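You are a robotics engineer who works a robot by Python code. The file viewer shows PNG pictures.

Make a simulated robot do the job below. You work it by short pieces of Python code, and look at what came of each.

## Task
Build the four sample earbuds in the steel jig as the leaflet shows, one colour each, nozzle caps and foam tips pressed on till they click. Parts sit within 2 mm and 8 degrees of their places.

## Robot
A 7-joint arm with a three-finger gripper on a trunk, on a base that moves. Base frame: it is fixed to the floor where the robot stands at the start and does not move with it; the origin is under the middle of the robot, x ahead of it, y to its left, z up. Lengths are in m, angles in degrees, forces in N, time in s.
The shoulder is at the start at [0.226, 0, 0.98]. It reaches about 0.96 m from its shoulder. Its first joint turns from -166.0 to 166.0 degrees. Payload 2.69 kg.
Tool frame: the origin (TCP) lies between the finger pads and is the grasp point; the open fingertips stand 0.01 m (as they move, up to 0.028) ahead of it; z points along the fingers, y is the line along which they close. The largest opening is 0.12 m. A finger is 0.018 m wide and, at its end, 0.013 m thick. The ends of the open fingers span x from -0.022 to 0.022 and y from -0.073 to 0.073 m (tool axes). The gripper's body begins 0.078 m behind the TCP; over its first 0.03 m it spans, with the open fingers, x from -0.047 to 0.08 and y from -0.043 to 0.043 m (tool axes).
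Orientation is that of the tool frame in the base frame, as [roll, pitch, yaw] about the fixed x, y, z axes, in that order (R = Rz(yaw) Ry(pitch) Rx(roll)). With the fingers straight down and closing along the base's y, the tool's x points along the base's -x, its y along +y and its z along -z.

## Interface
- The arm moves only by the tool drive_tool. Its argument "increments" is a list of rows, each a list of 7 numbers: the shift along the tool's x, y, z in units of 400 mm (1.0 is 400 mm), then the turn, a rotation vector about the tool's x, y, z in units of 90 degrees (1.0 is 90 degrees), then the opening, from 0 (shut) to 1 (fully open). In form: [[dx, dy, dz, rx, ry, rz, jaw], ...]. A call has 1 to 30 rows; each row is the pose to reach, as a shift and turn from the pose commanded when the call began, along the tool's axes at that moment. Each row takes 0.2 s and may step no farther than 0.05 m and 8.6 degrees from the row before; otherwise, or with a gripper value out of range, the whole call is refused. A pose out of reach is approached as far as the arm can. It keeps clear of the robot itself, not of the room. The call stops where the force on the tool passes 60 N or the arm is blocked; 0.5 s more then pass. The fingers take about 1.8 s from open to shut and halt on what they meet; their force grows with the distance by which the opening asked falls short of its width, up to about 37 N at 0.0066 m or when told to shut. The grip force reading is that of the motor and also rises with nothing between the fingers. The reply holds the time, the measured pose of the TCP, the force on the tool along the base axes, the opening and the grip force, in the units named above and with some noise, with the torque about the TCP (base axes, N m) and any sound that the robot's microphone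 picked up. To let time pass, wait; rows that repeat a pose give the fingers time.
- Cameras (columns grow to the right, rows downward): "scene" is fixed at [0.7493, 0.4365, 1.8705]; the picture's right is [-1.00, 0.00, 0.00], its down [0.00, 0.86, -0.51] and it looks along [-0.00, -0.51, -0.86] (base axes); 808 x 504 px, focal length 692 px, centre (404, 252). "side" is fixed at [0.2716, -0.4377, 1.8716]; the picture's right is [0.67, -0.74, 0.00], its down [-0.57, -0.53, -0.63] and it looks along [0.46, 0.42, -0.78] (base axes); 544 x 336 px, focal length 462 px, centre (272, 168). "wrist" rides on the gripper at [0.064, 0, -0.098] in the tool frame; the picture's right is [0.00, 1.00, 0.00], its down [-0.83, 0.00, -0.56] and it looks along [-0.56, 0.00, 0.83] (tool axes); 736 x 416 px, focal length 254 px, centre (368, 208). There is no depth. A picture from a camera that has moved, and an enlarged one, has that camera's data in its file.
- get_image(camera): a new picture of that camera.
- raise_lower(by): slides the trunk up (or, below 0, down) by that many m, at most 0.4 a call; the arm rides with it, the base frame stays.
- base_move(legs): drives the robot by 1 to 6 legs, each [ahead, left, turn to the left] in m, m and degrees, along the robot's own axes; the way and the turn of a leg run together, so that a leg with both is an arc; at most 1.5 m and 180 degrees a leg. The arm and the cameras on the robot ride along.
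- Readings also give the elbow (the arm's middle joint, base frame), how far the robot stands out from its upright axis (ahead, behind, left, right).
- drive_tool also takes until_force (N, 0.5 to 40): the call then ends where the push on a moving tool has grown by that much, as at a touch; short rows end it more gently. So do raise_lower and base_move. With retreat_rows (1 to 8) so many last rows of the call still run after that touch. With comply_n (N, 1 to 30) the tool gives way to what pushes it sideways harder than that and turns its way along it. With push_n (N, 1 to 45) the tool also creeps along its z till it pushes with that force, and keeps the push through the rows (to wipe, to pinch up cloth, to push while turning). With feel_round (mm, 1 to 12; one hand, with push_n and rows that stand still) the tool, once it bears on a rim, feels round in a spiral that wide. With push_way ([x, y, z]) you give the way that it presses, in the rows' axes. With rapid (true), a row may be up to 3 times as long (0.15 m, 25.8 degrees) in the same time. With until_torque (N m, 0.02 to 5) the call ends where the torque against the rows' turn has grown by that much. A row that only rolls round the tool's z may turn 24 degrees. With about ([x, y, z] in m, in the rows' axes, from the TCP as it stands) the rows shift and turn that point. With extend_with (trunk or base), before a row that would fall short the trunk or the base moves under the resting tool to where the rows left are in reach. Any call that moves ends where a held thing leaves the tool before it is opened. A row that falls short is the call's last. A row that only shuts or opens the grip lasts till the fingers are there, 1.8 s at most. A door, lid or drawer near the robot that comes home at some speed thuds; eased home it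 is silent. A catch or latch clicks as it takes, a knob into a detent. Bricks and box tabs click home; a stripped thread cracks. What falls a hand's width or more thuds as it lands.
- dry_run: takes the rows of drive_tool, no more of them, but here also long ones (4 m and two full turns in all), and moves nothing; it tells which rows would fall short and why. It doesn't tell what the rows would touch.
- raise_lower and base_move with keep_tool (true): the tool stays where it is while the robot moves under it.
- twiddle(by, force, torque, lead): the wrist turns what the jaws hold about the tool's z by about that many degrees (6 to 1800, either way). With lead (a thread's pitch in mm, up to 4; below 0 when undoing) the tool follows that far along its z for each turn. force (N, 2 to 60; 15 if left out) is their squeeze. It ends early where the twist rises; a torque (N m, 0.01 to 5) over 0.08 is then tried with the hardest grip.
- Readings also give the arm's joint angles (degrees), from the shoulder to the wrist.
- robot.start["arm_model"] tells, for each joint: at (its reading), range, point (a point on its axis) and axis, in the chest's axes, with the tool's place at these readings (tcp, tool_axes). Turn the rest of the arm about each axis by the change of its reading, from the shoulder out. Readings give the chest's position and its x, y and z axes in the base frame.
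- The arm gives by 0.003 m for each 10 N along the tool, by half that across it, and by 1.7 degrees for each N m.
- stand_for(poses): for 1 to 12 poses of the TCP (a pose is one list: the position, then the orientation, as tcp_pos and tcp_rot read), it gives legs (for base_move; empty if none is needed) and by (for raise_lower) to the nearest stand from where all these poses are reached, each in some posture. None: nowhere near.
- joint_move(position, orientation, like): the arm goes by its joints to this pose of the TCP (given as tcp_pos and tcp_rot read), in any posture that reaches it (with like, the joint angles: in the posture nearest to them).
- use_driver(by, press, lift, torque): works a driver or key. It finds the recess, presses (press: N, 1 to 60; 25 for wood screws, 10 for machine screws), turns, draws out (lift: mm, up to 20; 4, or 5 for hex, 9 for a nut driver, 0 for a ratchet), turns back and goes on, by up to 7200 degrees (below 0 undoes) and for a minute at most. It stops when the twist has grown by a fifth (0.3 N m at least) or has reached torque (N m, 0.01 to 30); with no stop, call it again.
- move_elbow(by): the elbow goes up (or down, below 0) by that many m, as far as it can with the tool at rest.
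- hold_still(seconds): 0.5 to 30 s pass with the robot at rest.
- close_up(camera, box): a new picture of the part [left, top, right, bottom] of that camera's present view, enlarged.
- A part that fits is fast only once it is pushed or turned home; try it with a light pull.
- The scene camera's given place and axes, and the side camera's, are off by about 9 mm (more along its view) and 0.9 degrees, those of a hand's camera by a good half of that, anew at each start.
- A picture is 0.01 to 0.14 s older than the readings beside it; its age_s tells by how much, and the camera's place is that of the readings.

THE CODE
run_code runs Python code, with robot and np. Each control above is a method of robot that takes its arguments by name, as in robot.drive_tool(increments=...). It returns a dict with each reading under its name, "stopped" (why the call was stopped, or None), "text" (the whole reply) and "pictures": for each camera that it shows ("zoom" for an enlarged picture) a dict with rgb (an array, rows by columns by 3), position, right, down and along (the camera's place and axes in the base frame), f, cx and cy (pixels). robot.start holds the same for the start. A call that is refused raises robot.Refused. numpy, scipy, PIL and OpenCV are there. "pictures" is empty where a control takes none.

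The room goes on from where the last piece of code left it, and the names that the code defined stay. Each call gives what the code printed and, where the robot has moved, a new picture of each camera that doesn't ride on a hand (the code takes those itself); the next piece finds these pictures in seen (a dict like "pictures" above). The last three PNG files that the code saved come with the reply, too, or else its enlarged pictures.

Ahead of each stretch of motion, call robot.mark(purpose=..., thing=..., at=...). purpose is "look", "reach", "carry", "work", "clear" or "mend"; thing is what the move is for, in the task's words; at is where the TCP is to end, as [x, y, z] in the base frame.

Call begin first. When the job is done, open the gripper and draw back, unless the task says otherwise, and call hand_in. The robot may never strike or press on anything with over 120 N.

Request:
begin()

```text
The code runs in /workdir/runs/start0.
t: 0.0
tcp_pos: [0.3024, -0.306, 1.0001]
tcp_rot: [-180.0, 0.0, -180.0]
ft_force: [-0.5, -0.2, -0.1]
ft_torque: [0.01, 0.0, -0.04]
grip_width: 0.1199
grip_force: 0.1
joint angles: [12.8, 102.3, 52.1, 122.9, 56.8, 112.9, 33.2]
elbow: [0.5542, -0.1028, 1.0759]
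trunk travel left (down, up): [-0.557, 0.056]
robot x, y, heading: [-0.0007, -0.0038, -0.3]
stands out: [0.626, 0.306, 0.306, 0.388]
chest position: [0.125, 0.0009, 0.9798]
chest axes: [[1.0, 0.0, 0.0], [0.0, 1.0, 0.0], [0.0, 0.0, 1.0]]
at 0 s; pictures: scene, side
```

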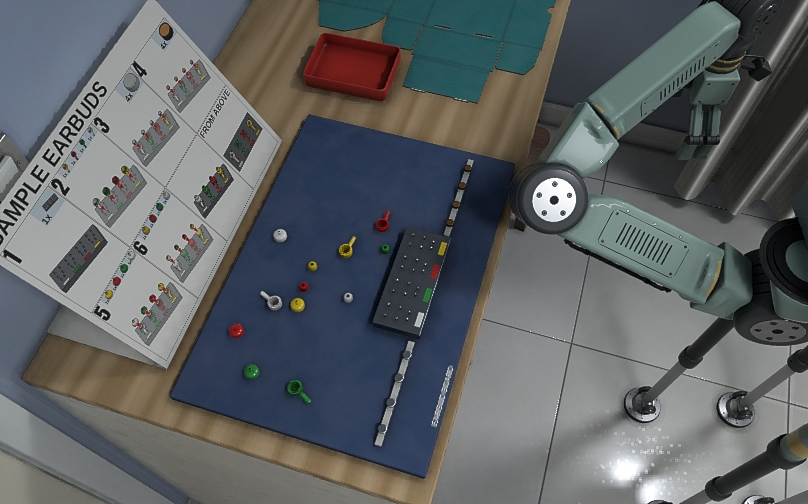

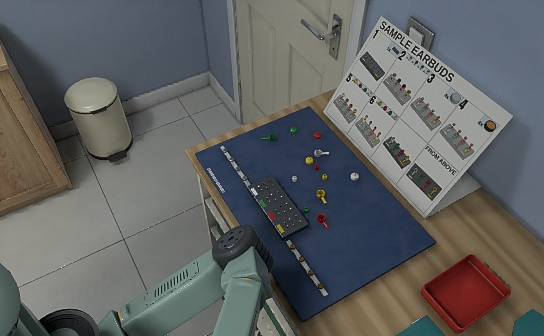

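```python
from PIL import Image
import json
print({k:(v if k!='pictures' else None) for k,v in robot.start.items() if k!='text'})
def save(p,name):
    Image.fromarray(np.asarray(p['rgb']).astype(np.uint8)).save(name)
def cu(cam,box,name=None):
    r=robot.close_up(camera=cam,box=box)
    p=r['pictures']['zoom']
    if name: save(p,name)
    return p
p=cu('side',[320,10,520,220],'a.png'); print(p['rgb'].shape,{k:v for k,v in p.items() if k!='rgb'})
p=cu('scene',[0,0,290,190],'b.png'); print(p['rgb'].shape)
p=cu('scene',[0,170,290,370],'c.png')
```

```text
{'stopped': None, 't': 0.0, 'tcp_pos': [0.3024, -0.306, 1.0001], 'tcp_rot': [-180.0, 0.0, -180.0], 'ft_force': [-0.5, -0.2, -0.1], 'ft_torque': [0.01, 0.0, -0.04], 'grip_width': 0.1199, 'grip_force': 0.1, 'joint angles': [12.8, 102.3, 52.1, 122.9, 56.8, 112.9, 33.2], 'elbow': [0.5542, -0.1028, 1.0759], 'trunk travel left (down, up)': [-0.557, 0.056], 'robot x, y, heading': [-0.0007, -0.0038, -0.3], 'stands out': [0.626, 0.306, 0.306, 0.388], 'chest position': [0.125, 0.0009, 0.9798], 'chest axes': [[1.0, 0.0, 0.0], [0.0, 1.0, 0.0], [0.0, 0.0, 1.0]], 'pictures': None, 'arm_model': {'at': [12.79, 102.31, 52.08, 122.86, 56.79, 112.86, 33.2], 'range': [[-164.0, 164.0], [-66.0, 124.0], [-147.0, 147.0], [2.0, 147.0], [-164.0, 164.0], [-115.0, 115.0], [-172.0, 172.0]], 'point': [[0.1, 0.0, 0.1], [0.1, 0.0, 0.0], [0.2029, -0.0234, 0.023], [0.4323, -0.104, 0.0979], [0.3659, -0.1827, 0.1605], [0.1772, -0.3062, 0.2557], [0.1772, -0.3062, 0.1857]], 'axis': [[0.0, 0.0, -1.0], [-0.2214, -0.9752, 0.0], [0.9528, -0.2163, 0.2132], [0.028, -0.6365, -0.7707], [-0.771, -0.5045, 0.3886], [0.5476, -0.8368, 0.0002], [0.0, -0.0003, -1.0]], 'slides': [False, False, False, False, False, False, False], 'tcp': [0.1772, -0.3062, 0.0203], 'tool_axes':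 [[-1.0, 0.0001, 0.0], [0.0001, 1.0, -0.0003], [0.0, -0.0003, -1.0]]}}
(336, 544, 3) {'position': array([ 0.2716, -0.4377,  1.8716]), 'right': array([ 0.6745, -0.7383,  0.    ]), 'down': array([-0.5748, -0.5252, -0.6275]), 'along': array([ 0.4633,  0.4233, -0.7786]), 'f': 738.5, 'cx': 108.8, 'cy': 252.8, 'age_s': 0.031}
(504, 808, 3)
at 0 s; pictures: a.png, b.png, c.png
```

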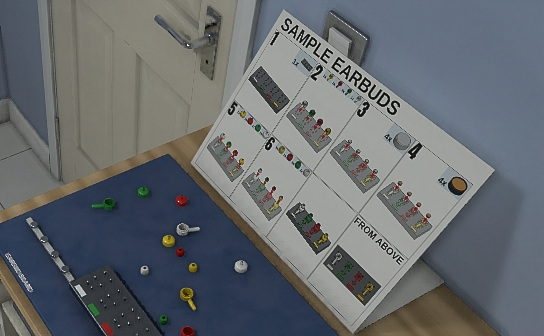

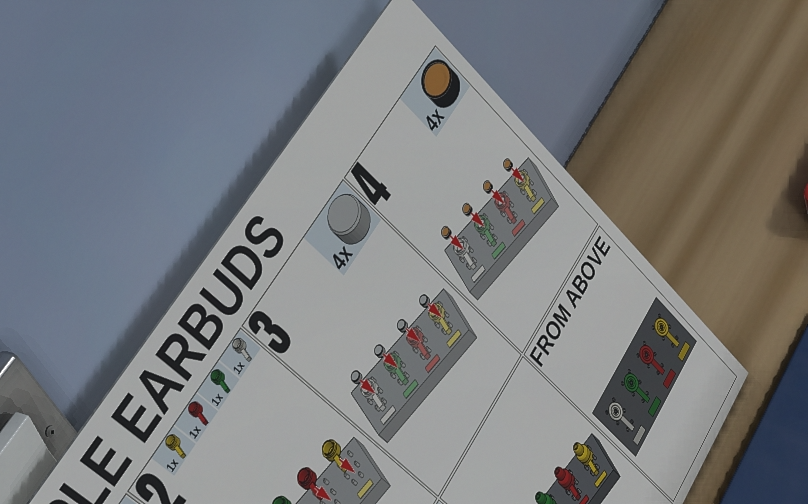

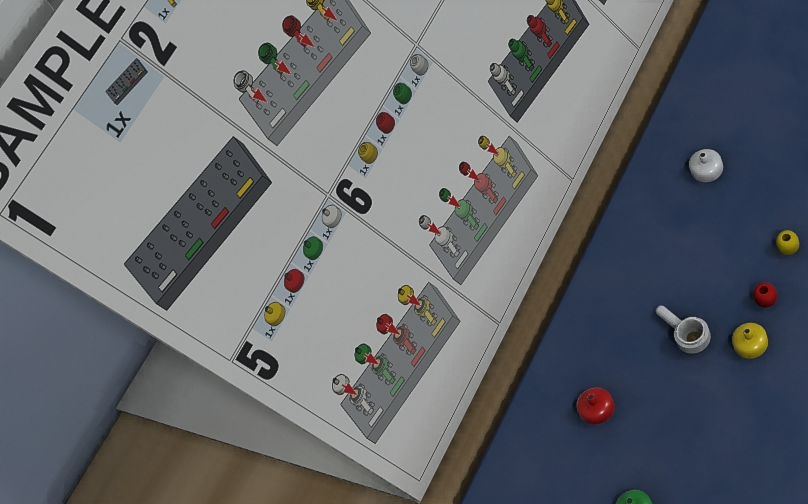

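```python
import cv2
def ray(p,u,v):
    d=np.array(p['along'])+np.array(p['right'])*(u-p['cx'])/p['f']+np.array(p['down'])*(v-p['cy'])/p['f']
    return d/np.linalg.norm(d)
def proj(p,X):
    d=np.asarray(X,float)-np.array(p['position'])
    z=d@np.array(p['along'])
    return np.stack([p['cx']+p['f']*(d@np.array(p['right']))/z, p['cy']+p['f']*(d@np.array(p['down']))/z],-1)
def onz(p,u,v,z):
    d=ray(p,u,v); o=np.array(p['position']); return o+d*(z-o[2])/d[2]
S0=robot.start['pictures']['scene']; D0=robot.start['pictures']['side']
def rot(p,ang,scale=1.3):
    im=Image.fromarray(p['rgb'].astype(np.uint8))
    im=im.resize((int(im.width*scale),int(im.height*scale)),Image.LANCZOS).rotate(ang,expand=True,resample=Image.BICUBIC)
    return im
p=cu('scene',[45,140,180,224]); rot(p,-52).save('a.png')
p=cu('scene',[100,85,235,169]); rot(p,-52).save('b.png')
p=cu('scene',[120,25,255,109]); rot(p,-52).save('c.png')
```

```text
at 0 s; pictures: a.png, b.png, c.png
```

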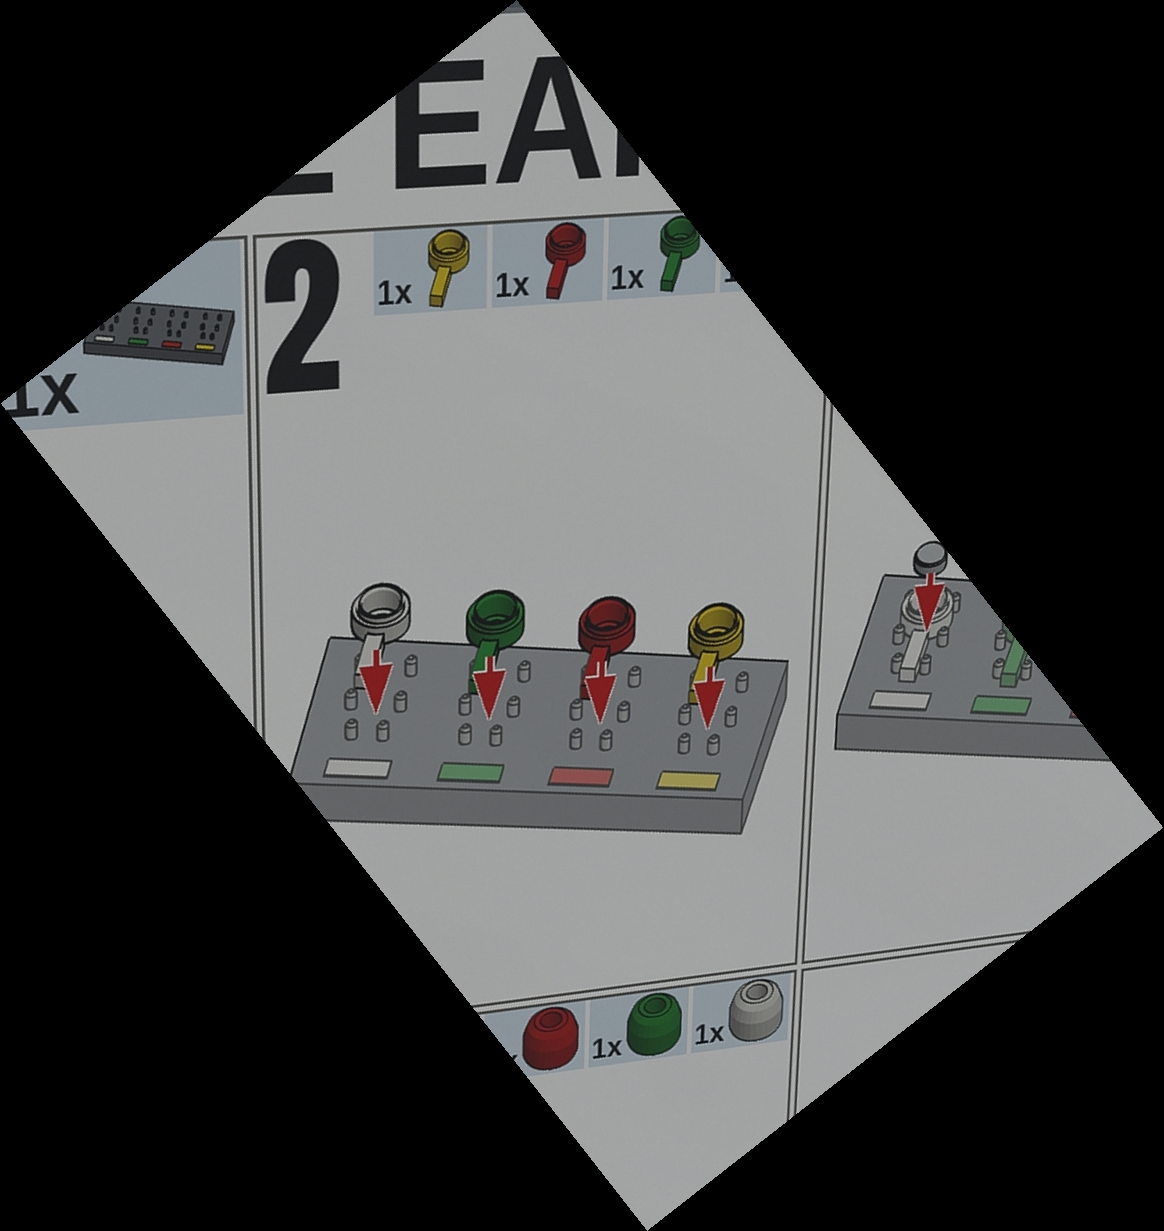

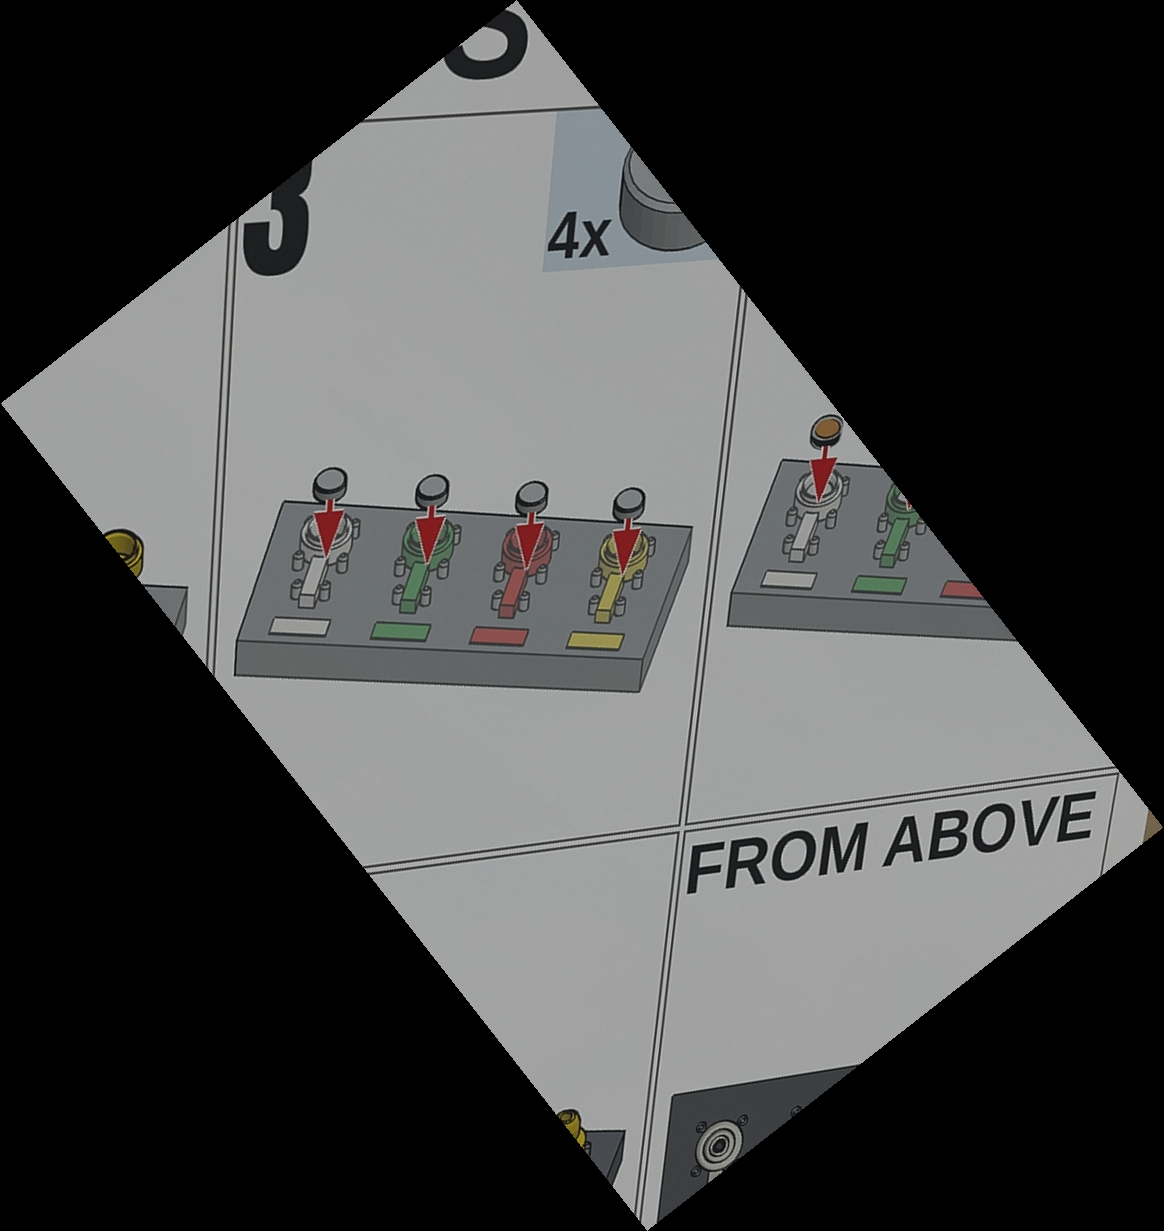

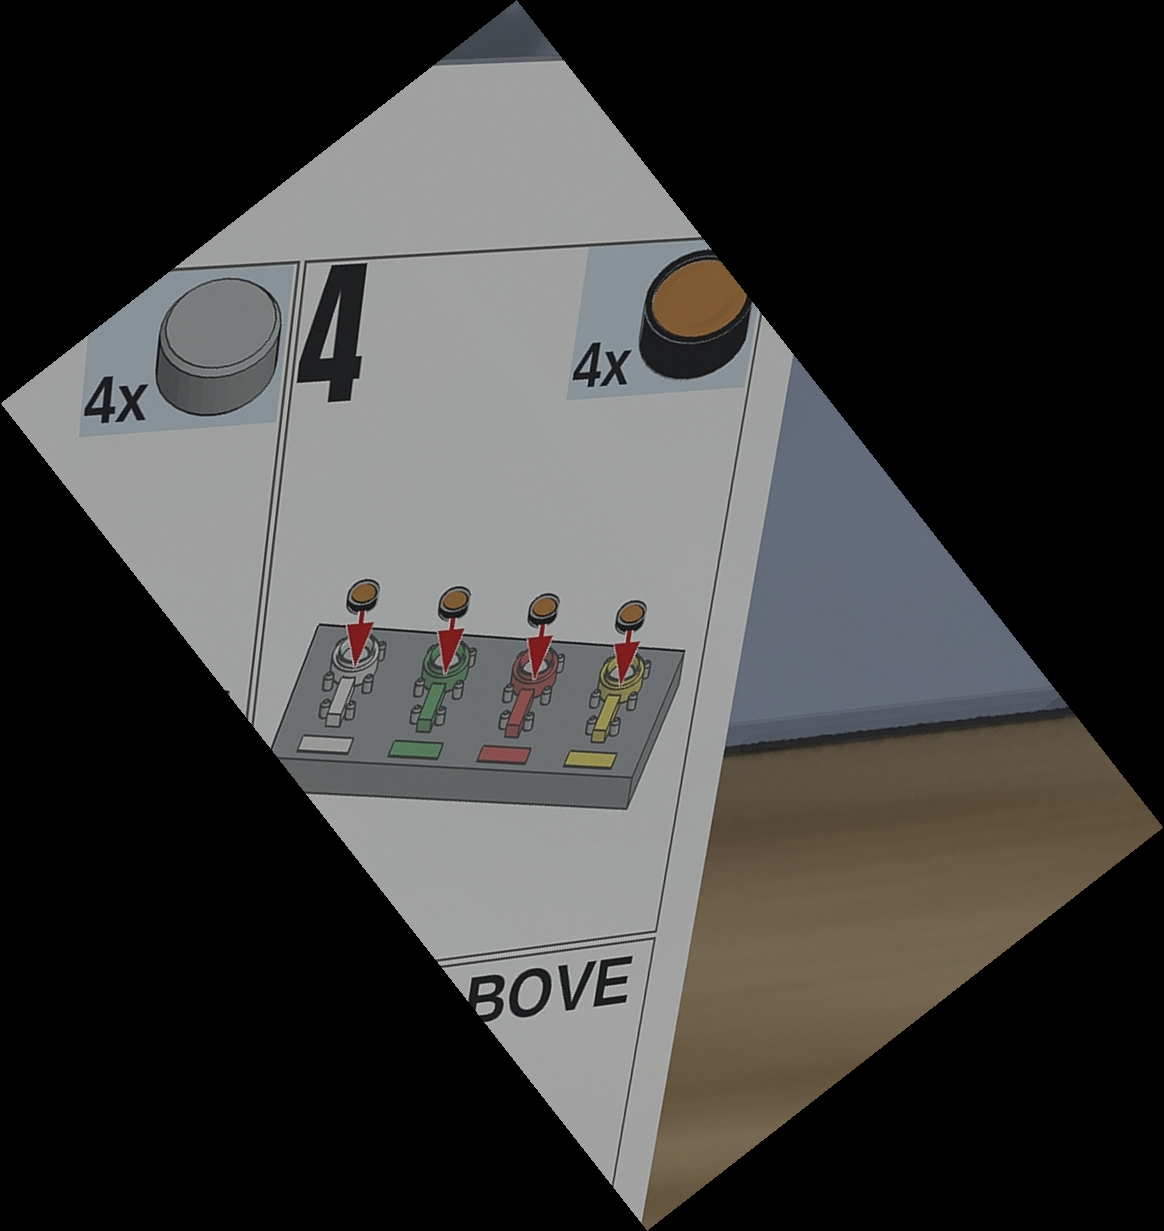

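```python
p=cu('scene',[85,262,220,346]); rot(p,-52).save('a.png')
p=cu('scene',[115,195,250,279]); rot(p,-52).save('b.png')
p=cu('scene',[150,110,300,220]); rot(p,-52,1.6).save('c.png')
```

```text
at 0 s; pictures: a.png, b.png, c.png
```

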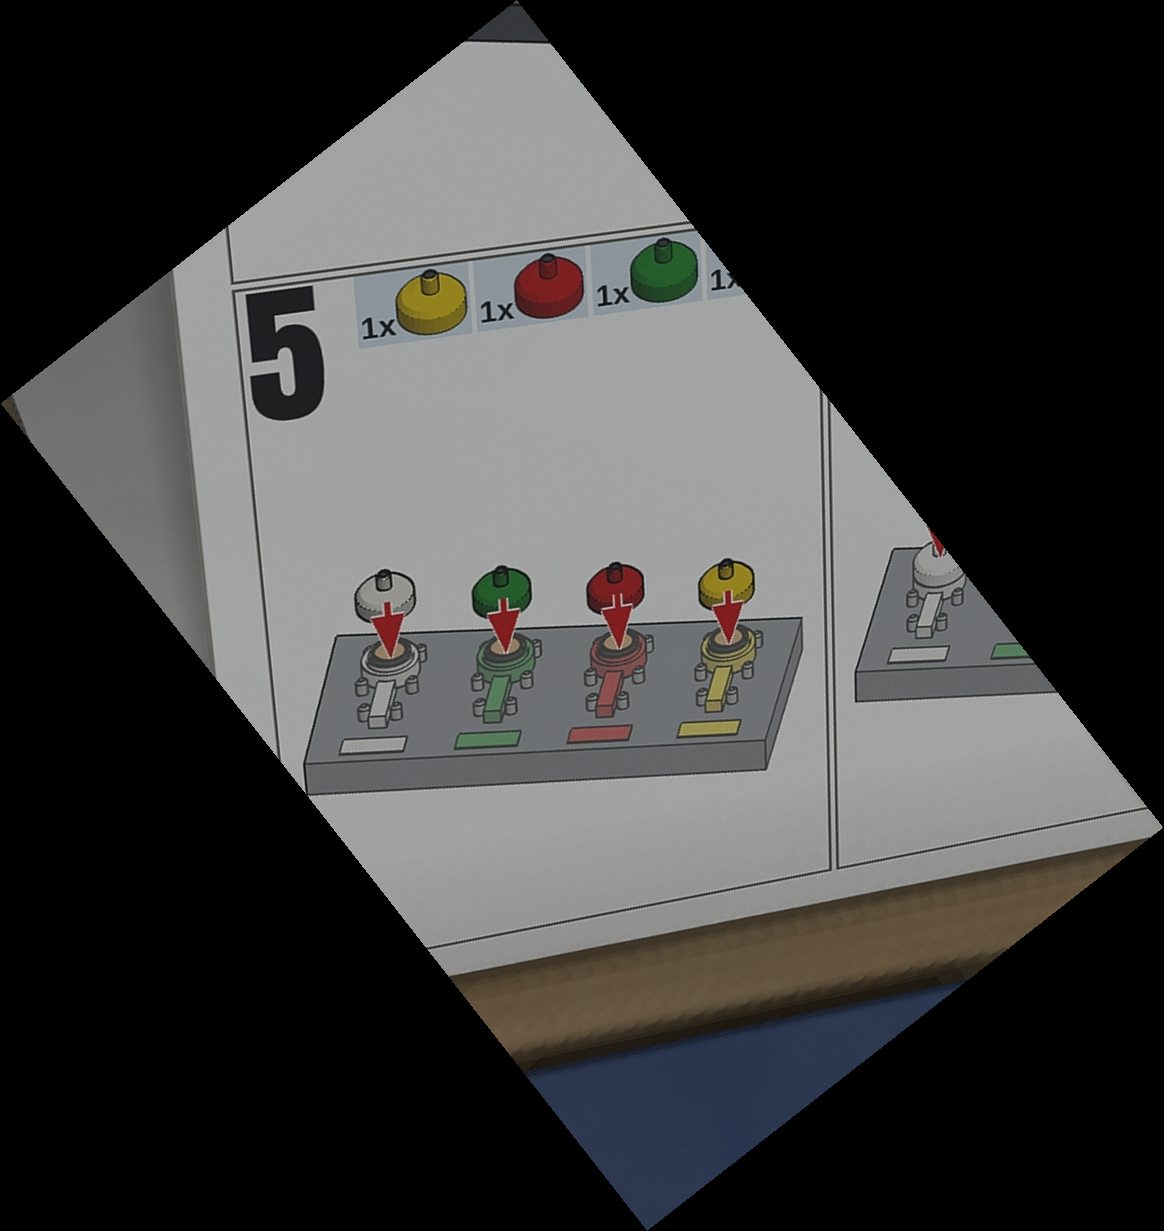

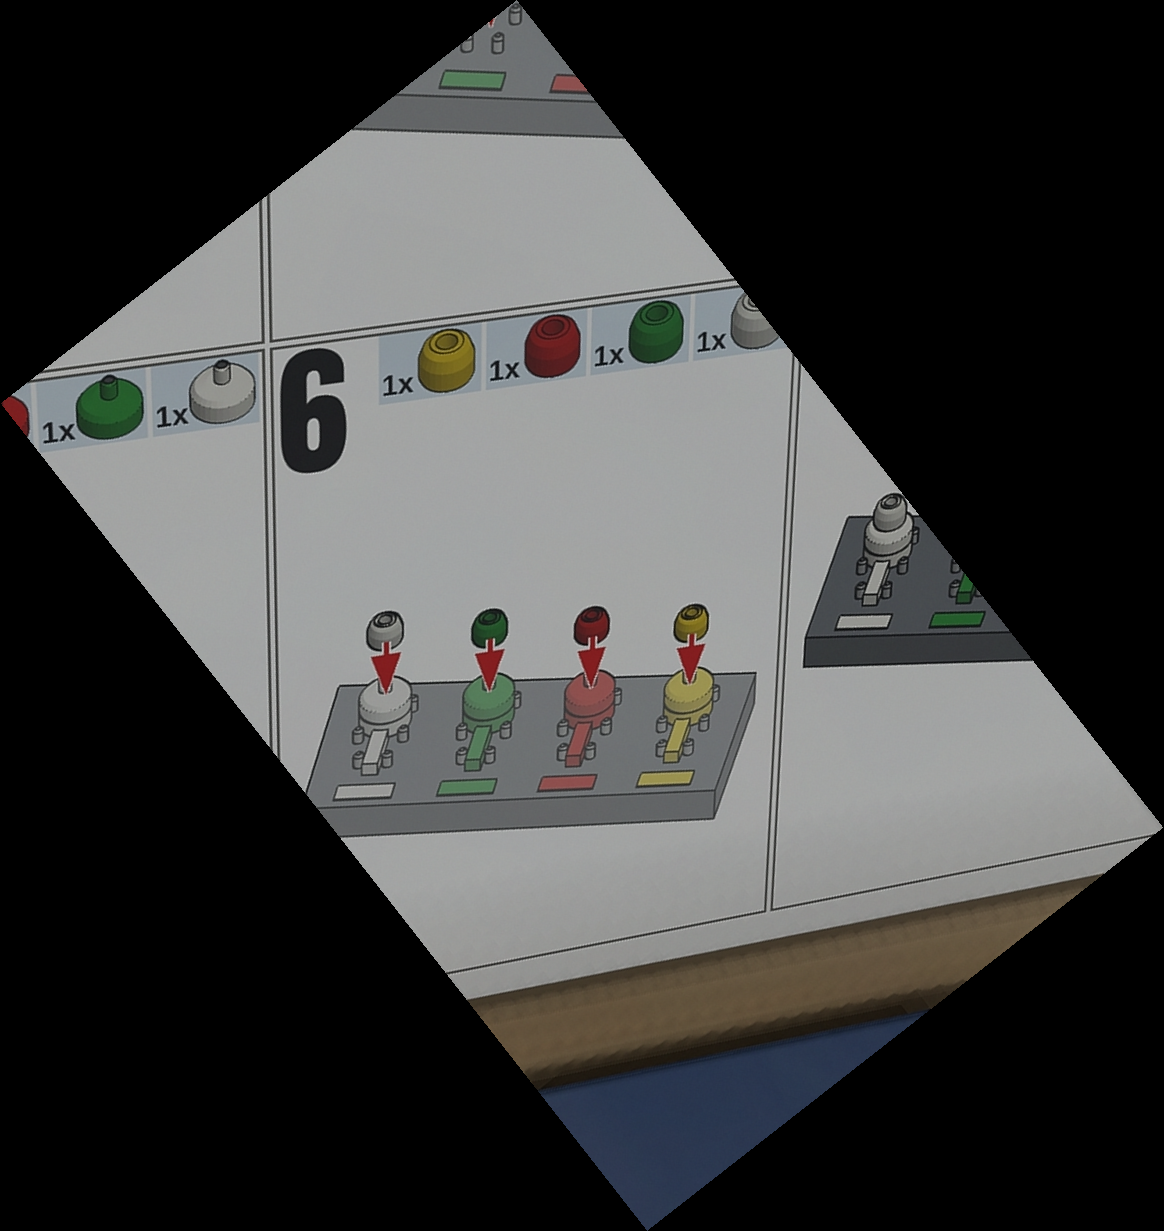

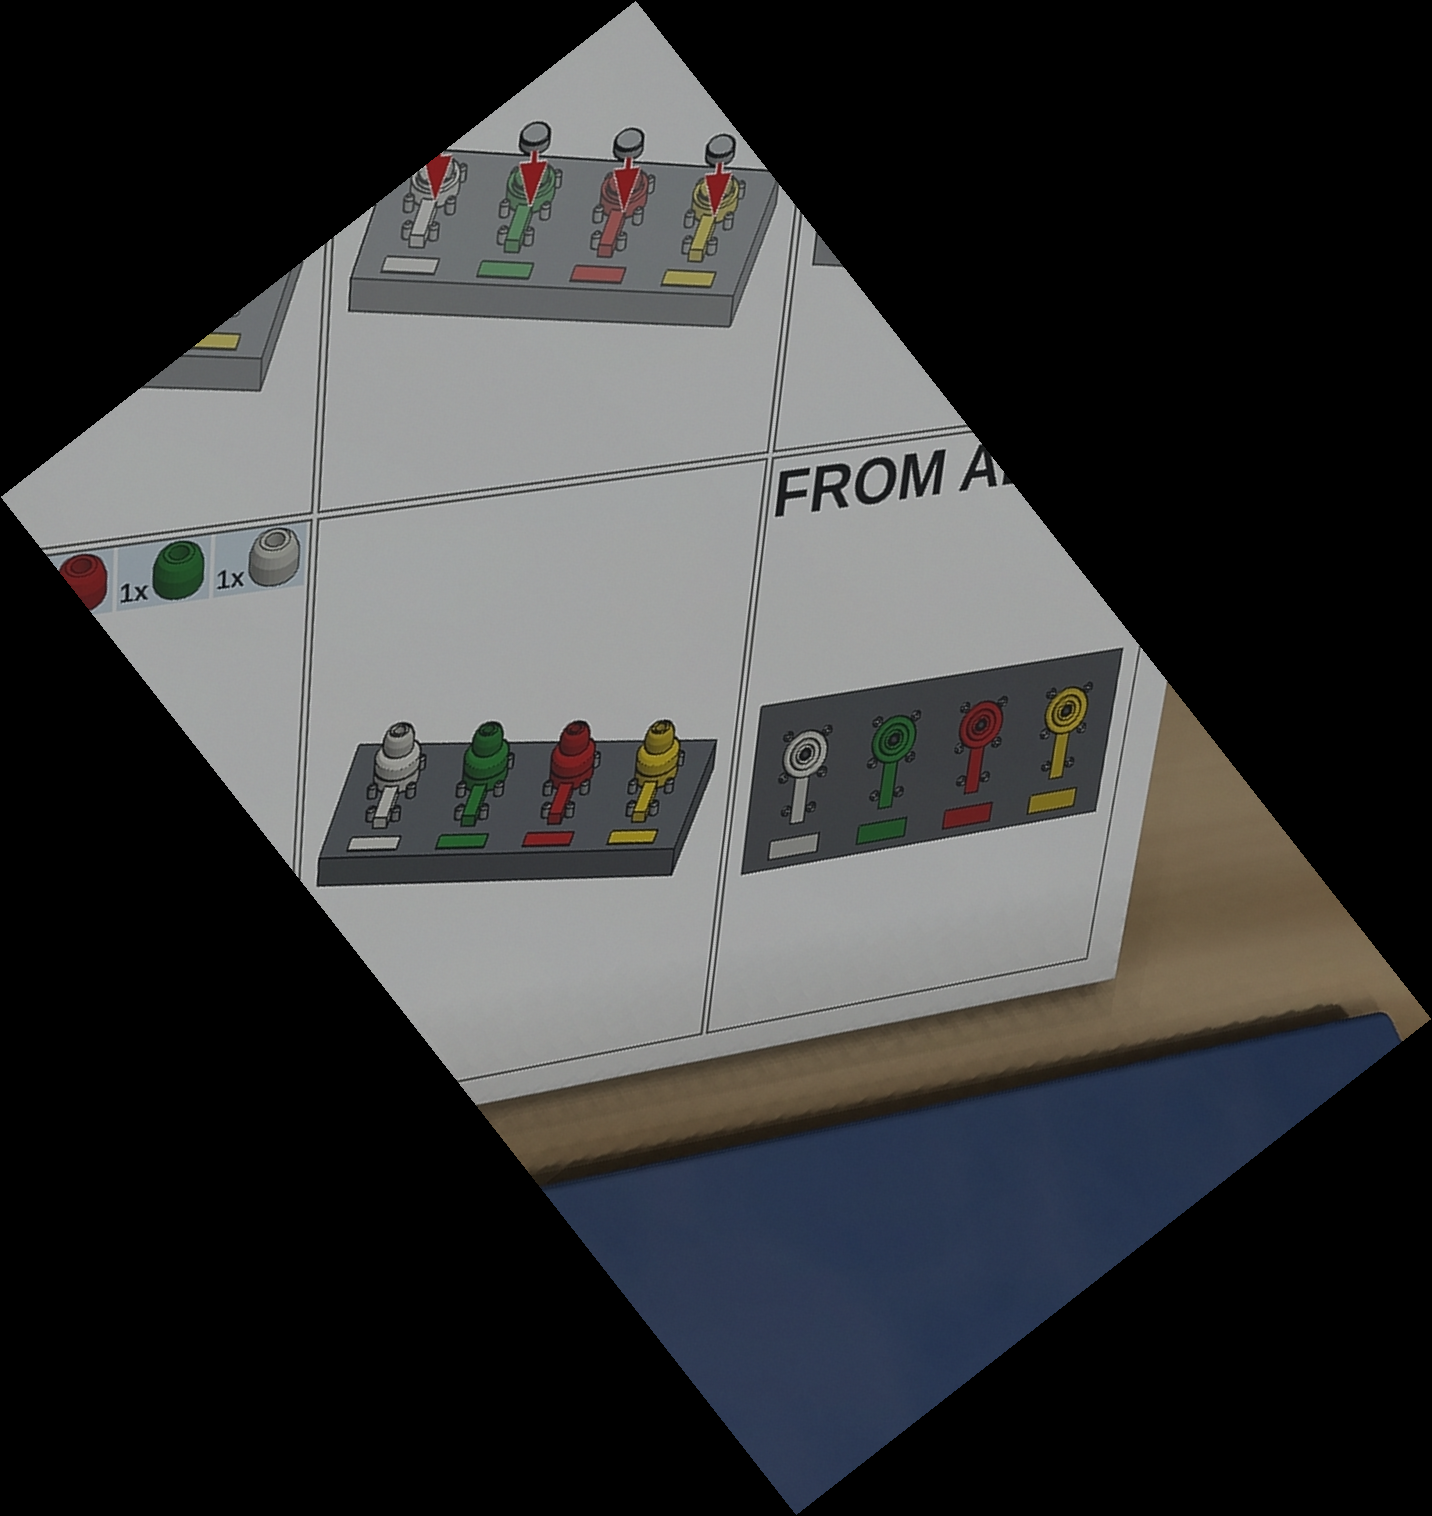

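```python
p=cu('scene',[330,220,500,340],'a.png')
p=cu('scene',[225,200,405,330],'b.png')
p=cu('scene',[215,310,455,460],'c.png')
```

```text
at 0 s; pictures: a.png, b.png, c.png
```

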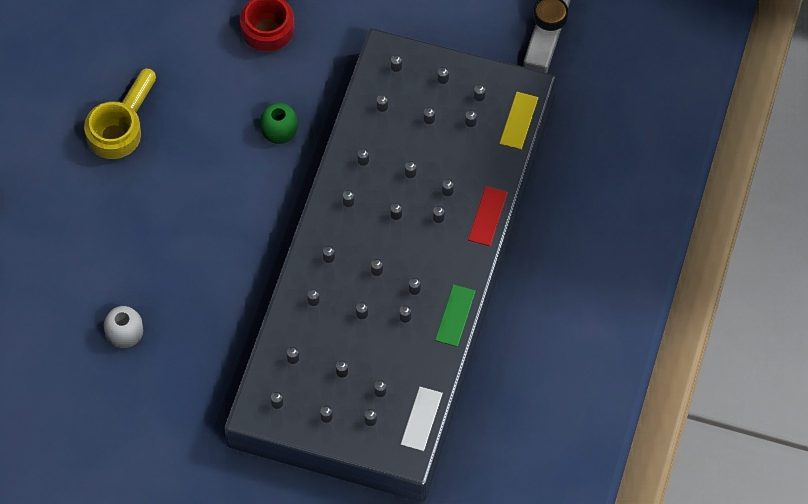

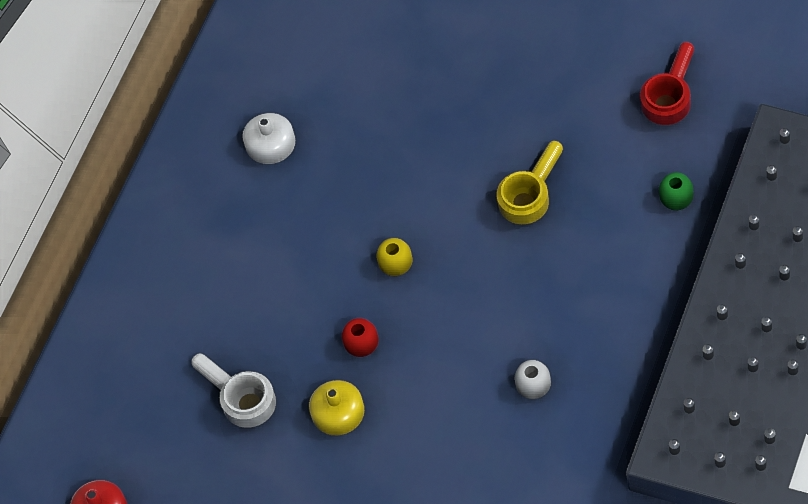

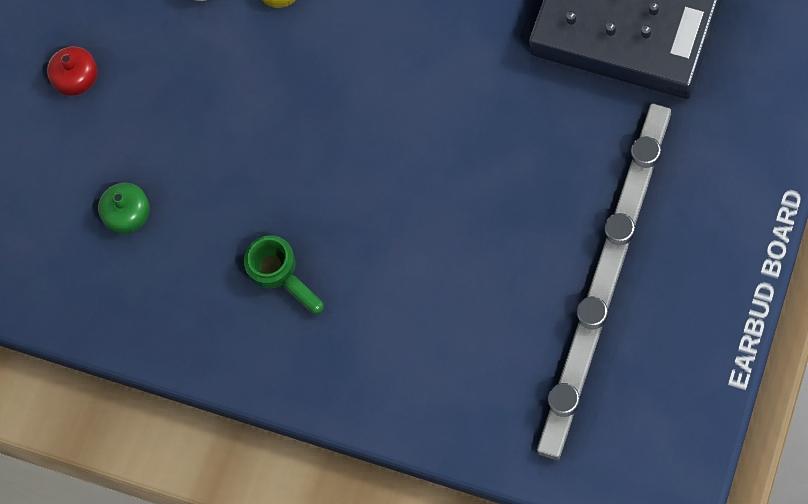

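```python
p=cu('scene',[395,152,530,236],'a.png')
r=robot.get_image(camera='wrist'); W0=r['pictures']['wrist']; save(W0,'b.png'); print({k:v for k,v in W0.items() if k!='rgb'})
p=cu('scene',[640,50,790,170],'c.png')
print({k:v for k,v in S0.items() if k!='rgb'})
print({k:v for k,v in D0.items() if k!='rgb'})
```

```text
{'position': array([ 0.2399, -0.3064,  1.0988]), 'right': array([-4.9e-03,  1.0e+00,  6.0e-04]), 'down': array([0.831 , 0.0038, 0.5562]), 'along': array([ 0.5562,  0.0033, -0.831 ]), 'f': 253.5, 'cx': 368.0, 'cy': 208.0, 'age_s': 0.028}
{'position': array([0.7493, 0.4365, 1.8705]), 'right': array([-1.    ,  0.0014,  0.    ]), 'down': array([ 0.0012,  0.8623, -0.5064]), 'along': array([-7.000e-04, -5.064e-01, -8.623e-01]), 'f': 692.4, 'cx': 404.0, 'cy': 252.0, 'age_s': 0.043}
{'position': array([ 0.2716, -0.4377,  1.8716]), 'right': array([ 0.6745, -0.7383,  0.    ]), 'down': array([-0.5748, -0.5252, -0.6275]), 'along': array([ 0.4633,  0.4233, -0.7786]), 'f': 461.6, 'cx': 272.0, 'cy': 168.0, 'age_s': 0.031}
at 0 s; pictures: a.png, b.png, c.png
```

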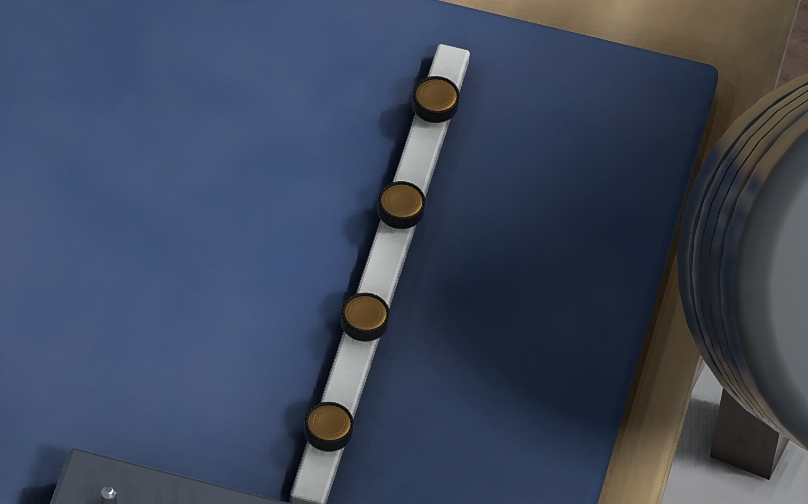

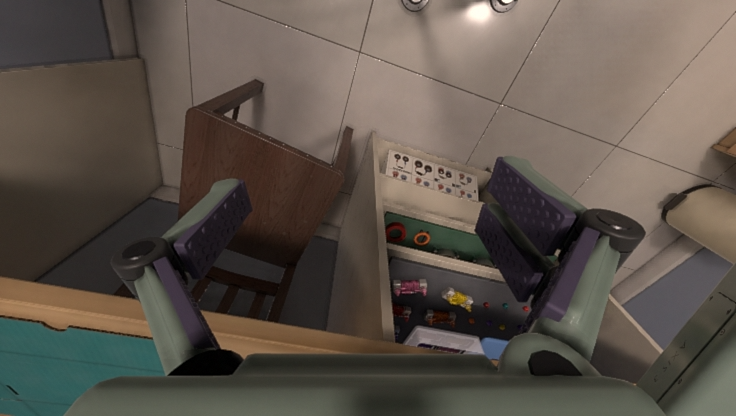

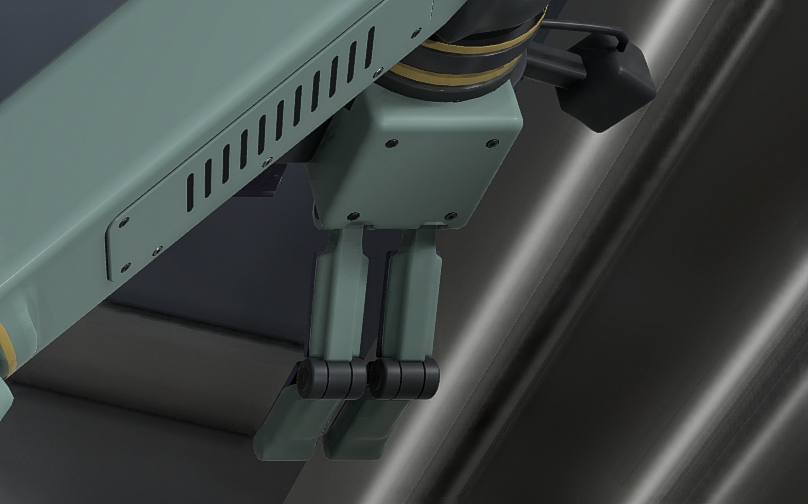

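```python
def big(p,name,s=2):
    im=Image.fromarray(p['rgb'].astype(np.uint8)); im.resize((im.width*s,im.height*s),Image.BICUBIC).save(name)
pa=cu('side',[235,172,335,240]); big(pa,'a.png')
pb=cu('side',[255,118,370,190]); big(pb,'b.png')
pc=cu('side',[260,230,370,300]); big(pc,'c.png')
```

```text
at 0 s; pictures: a.png, b.png, c.png
```

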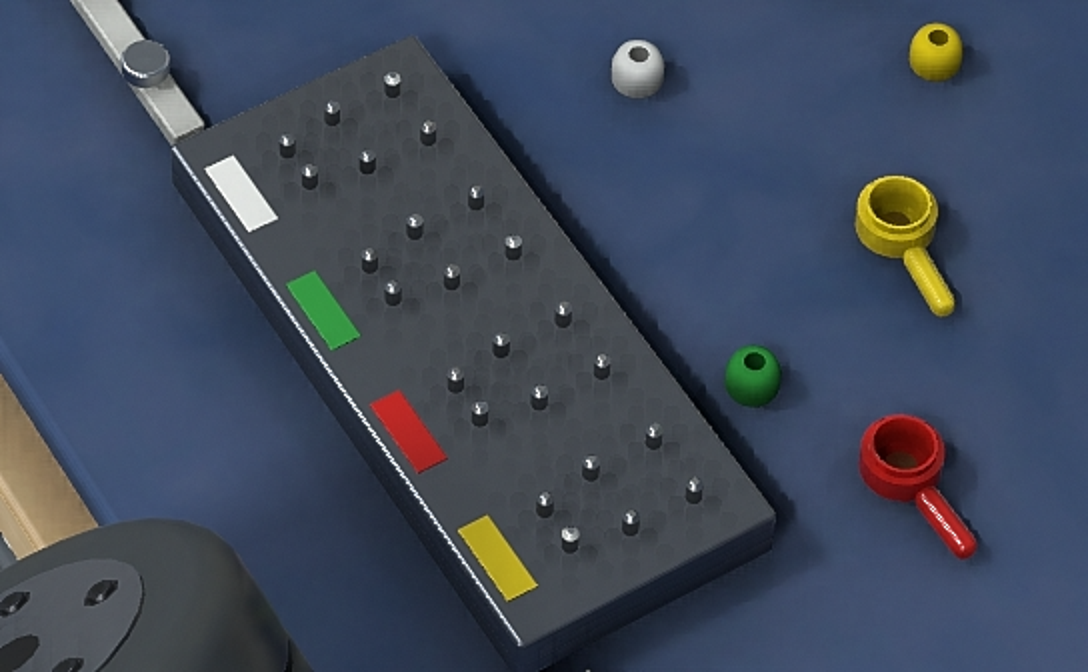

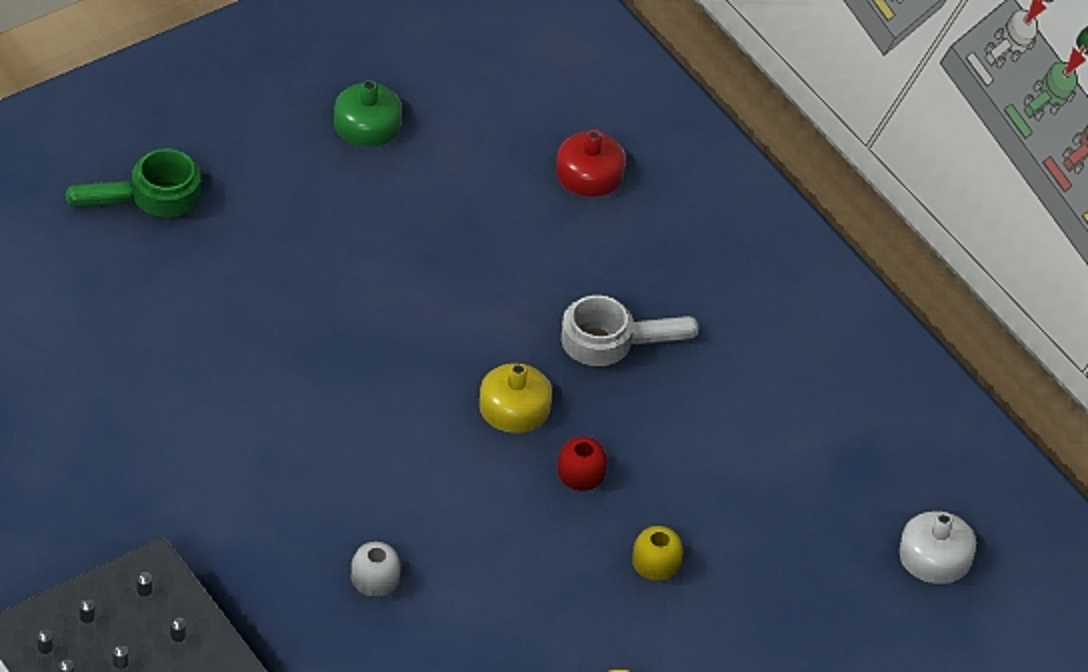

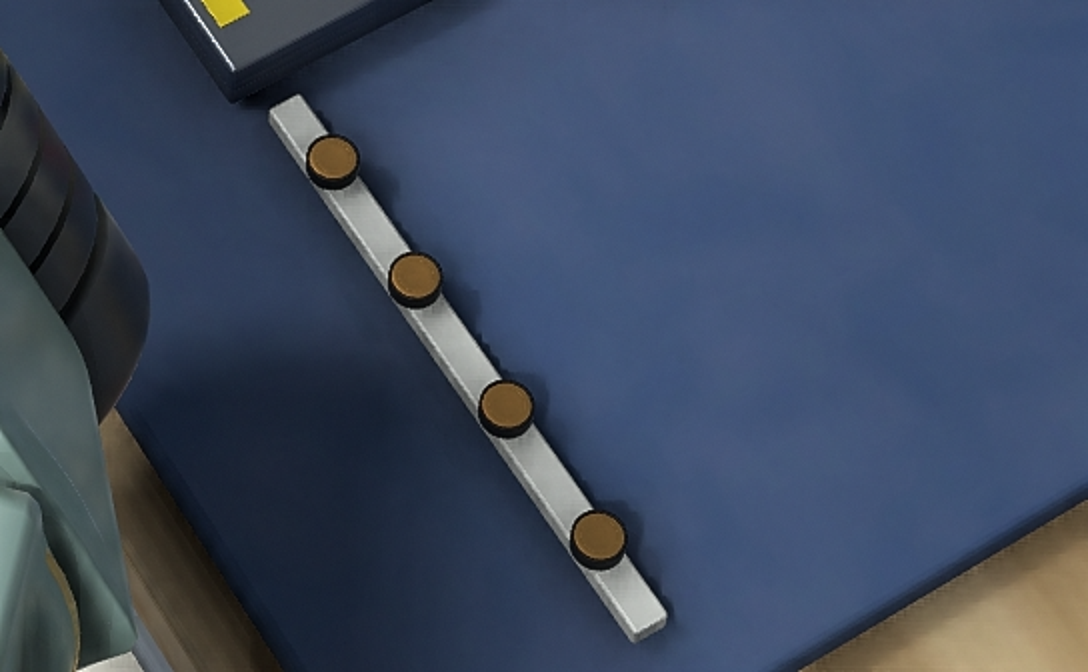

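```python
sa=cu('scene',[330,220,500,340]); sb=cu('scene',[225,200,405,330]); sc=cu('scene',[215,310,455,460]); sd=cu('scene',[395,152,530,236])
def tri(obs):
    A=np.zeros((3,3)); b=np.zeros(3)
    for p,u,v in obs:
        d=ray(p,u,v); M=np.eye(3)-np.outer(d,d); A+=M; b+=M@np.array(p['position'])
    X=np.linalg.solve(A,b)
    res=[np.linalg.norm(np.cross(X-np.array(p['position']),ray(p,u,v))) for p,u,v in obs]
    return X,res
np.set_printoptions(precision=4,suppress=True,linewidth=150)
pairs={
'pinY1':((sa,396,61),(pa,694/2,486/2)),
'pinY2':((sa,382,101),(pa,654/2,432/2)),
'pinW_far':((sa,277,398),(pa,392/2,80/2)),
'pinWs':((sa,371,416),(pa,287/2,142/2)),
'labW':((sa,422,418),(pa,241/2,193/2)),
'labY':((sa,519,120),(pa,497/2,558/2)),
'tipG':((sa,278,114),(pa,754/2,361/2)),
'tipW':((sa,122,319),(pa,639/2,54/2)),
'shY':((sa,111,121),(pa,897/2,201/2)),
'capW':((sb,264,122),(pb,944/2,520/2)),
'capY':((sb,332,393),(pb,518/2,369/2)),
'capR':((sc,66,58),(pb,594/2,135/2)),
'capG':((sc,117,197),(pb,370/2,86/2)),
'shG':((sc,268,255),(pb,167/2,170/2)),
'shW':((sb,246,391),(pb,598/2,317/2)),
'drv1':((sd,329,423),(pc,333/2,157/2)),
'drv4':((sd,436,95),(pc,599/2,536/2)),
'cell1':((sc,646,150),(pa,146/2,58/2)),
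}
for k,(a,b) in pairs.items():
    X,res=tri([a,b]); print(k,X,np.round(res,4))
```

```text
pinY1 [ 0.7311 -0.1094  0.988 ] [0.0045 0.0045]
pinY2 [ 0.7362 -0.093   0.9876] [0.0044 0.0044]
pinW_far [0.7719 0.0216 0.9852] [0.0045 0.0045]
pinWs [0.7407 0.0279 0.9848] [0.0042 0.0042]
labW [0.7237 0.0271 0.9817] [0.0041 0.0041]
labY [ 0.6879 -0.0874  0.9842] [0.0041 0.0041]
tipG [ 0.773  -0.0935  0.9773] [0.0049 0.0049]
tipW [ 0.8256 -0.0128  0.975 ] [0.0049 0.0049]
shY [ 0.832  -0.0897  0.9783] [0.0053 0.0053]
capW [ 0.9329 -0.1182  0.9809] [0.006 0.006]
capY [ 0.8979 -0.0016  0.9794] [0.0056 0.0056]
capR [0.9814 0.0385 0.9783] [0.0061 0.0061]
capG [0.9538 0.099  0.9767] [0.0059 0.0059]
shG [0.8918 0.1219 0.9733] [0.0054 0.0054]
shW [ 0.9302 -0.0041  0.9757] [0.0058 0.0058]
drv1 [ 0.6749 -0.1364  0.9797] [0.0039 0.0039]
drv4 [ 0.6428 -0.2391  0.9821] [0.0039 0.0039]
cell1 [0.7411 0.0769 0.9747] [0.0041 0.0041]
at 0 s; pictures: 021_zoom.png, 022_zoom.png, 023_zoom.png
```

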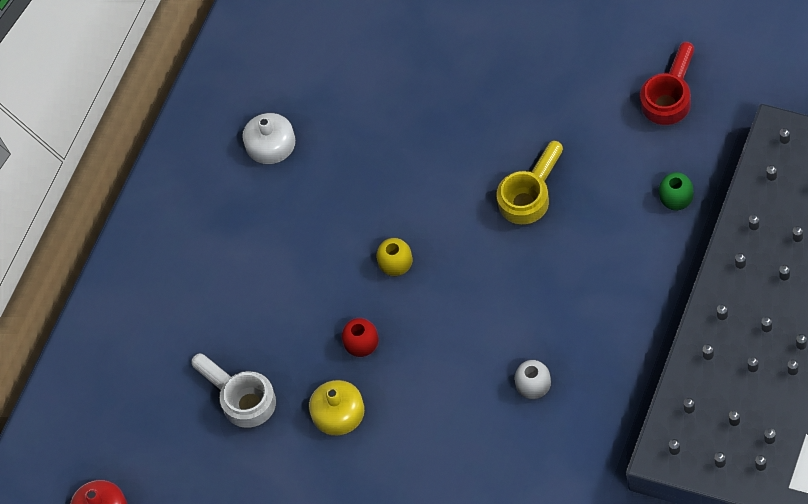

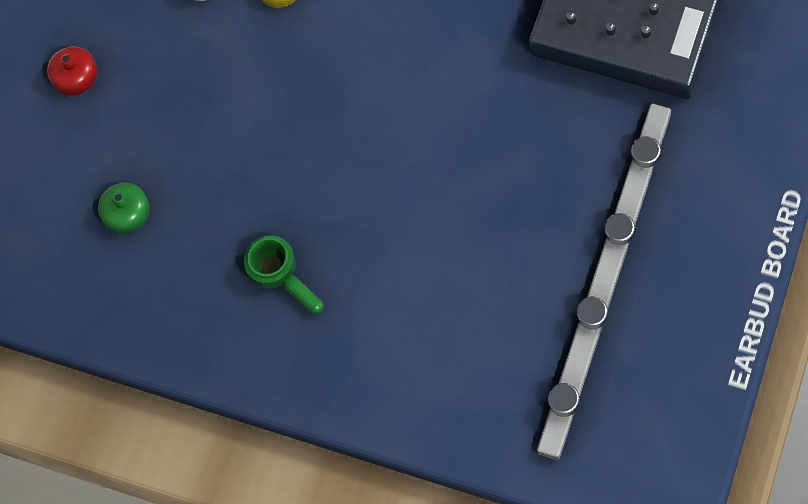

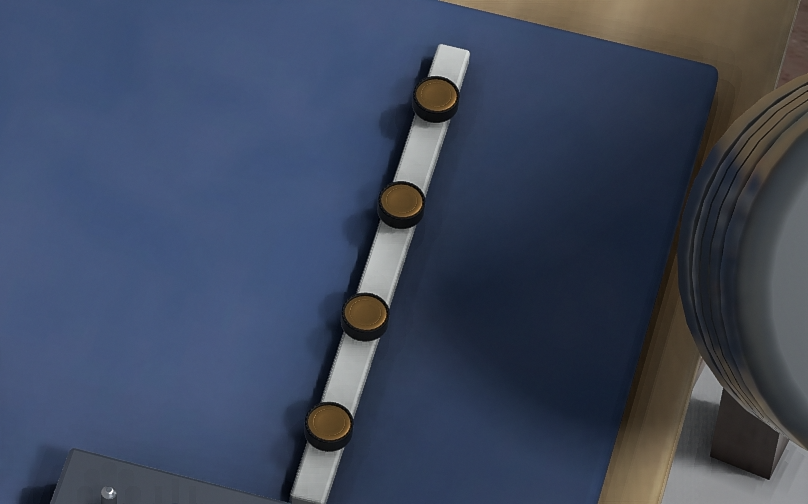

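```python
p=cu('wrist',[140,160,300,290],'a.png')
p=cu('wrist',[440,140,660,310],'b.png')
for uv in [(432,503),(545,110),(570,5)]: print('edge',onz(S0,*uv,0.957))
for uv in [(22,378),(435,503)]: print('left edge',onz(S0,*uv,0.957))
for uv in [(166,368),(282,137)]: print('leaflet foot',onz(S0,*uv,0.957))
X,res=tri([(S0,152,0),(D0,513,117)]); print('leaflet top right',X,res)
X,res=tri([(S0,282,137),(D0,425,218)]); print('leaflet bottom right',X,res)
X,res=tri([(S0,166,368),(D0,323,112)]); print('leaflet bottom left',X,res)
X,res=tri([(S0,310,115),(D0,437,244)]); print('mat corner',X,res)
X,res=tri([(S0,425,477),(D0,194,154)]); print('mat corner',X,res)
poses=[[0.98,0.04,0.99,180,0,162],[0.93,-0.12,0.99,180,0,162],[0.643,-0.24,0.99,180,0,162],[0.77,0.18,0.99,180,0,162],[0.93,0,0.99,180,0,-47],[0.74,-0.04,1.08,180,0,162],[0.98,0.04,1.08,180,0,162]]
print(robot.stand_for(poses=poses))
p=cu('side',[130,130,330,336]); big(p,'c.png')
```

```text
edge [0.7137 0.2673 0.957 ]
edge [ 0.5029 -0.3861  0.957 ]
edge [ 0.4265 -0.6539  0.957 ]
left edge [1.2769 0.1013 0.957 ]
left edge [0.71   0.2673 0.957 ]
leaflet foot [1.0803 0.087  0.957 ]
leaflet foot [ 0.9551 -0.3264  0.957 ]
leaflet top right [ 1.0943 -0.3502  1.2148] [np.float64(0.005848723838511221), np.float64(0.0058487238385113265)]
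leaflet bottom right [ 0.9459 -0.3103  0.9689] [np.float64(0.007344173235864876), np.float64(0.007344173235864937)]
leaflet bottom left [1.0739 0.0905 0.9544] [np.float64(0.007694908676307746), np.float64(0.007694908676307454)]
mat corner [ 0.9051 -0.3646  0.9639] [np.float64(0.005336443541004662), np.float64(0.005336443541004731)]
mat corner [0.7174 0.2382 0.9584] [np.float64(0.005308966070583503), np.float64(0.005308966070583184)]
{'stopped': None, 'text': 'legs: [[0.3, 0.0, 0.0]]\nby: 0.0', 'legs': [[0.3, 0.0, 0.0]], 'by': 0.0, 'pictures': {}}
at 0 s; pictures: scene, side, a.png, b.png, c.png
```

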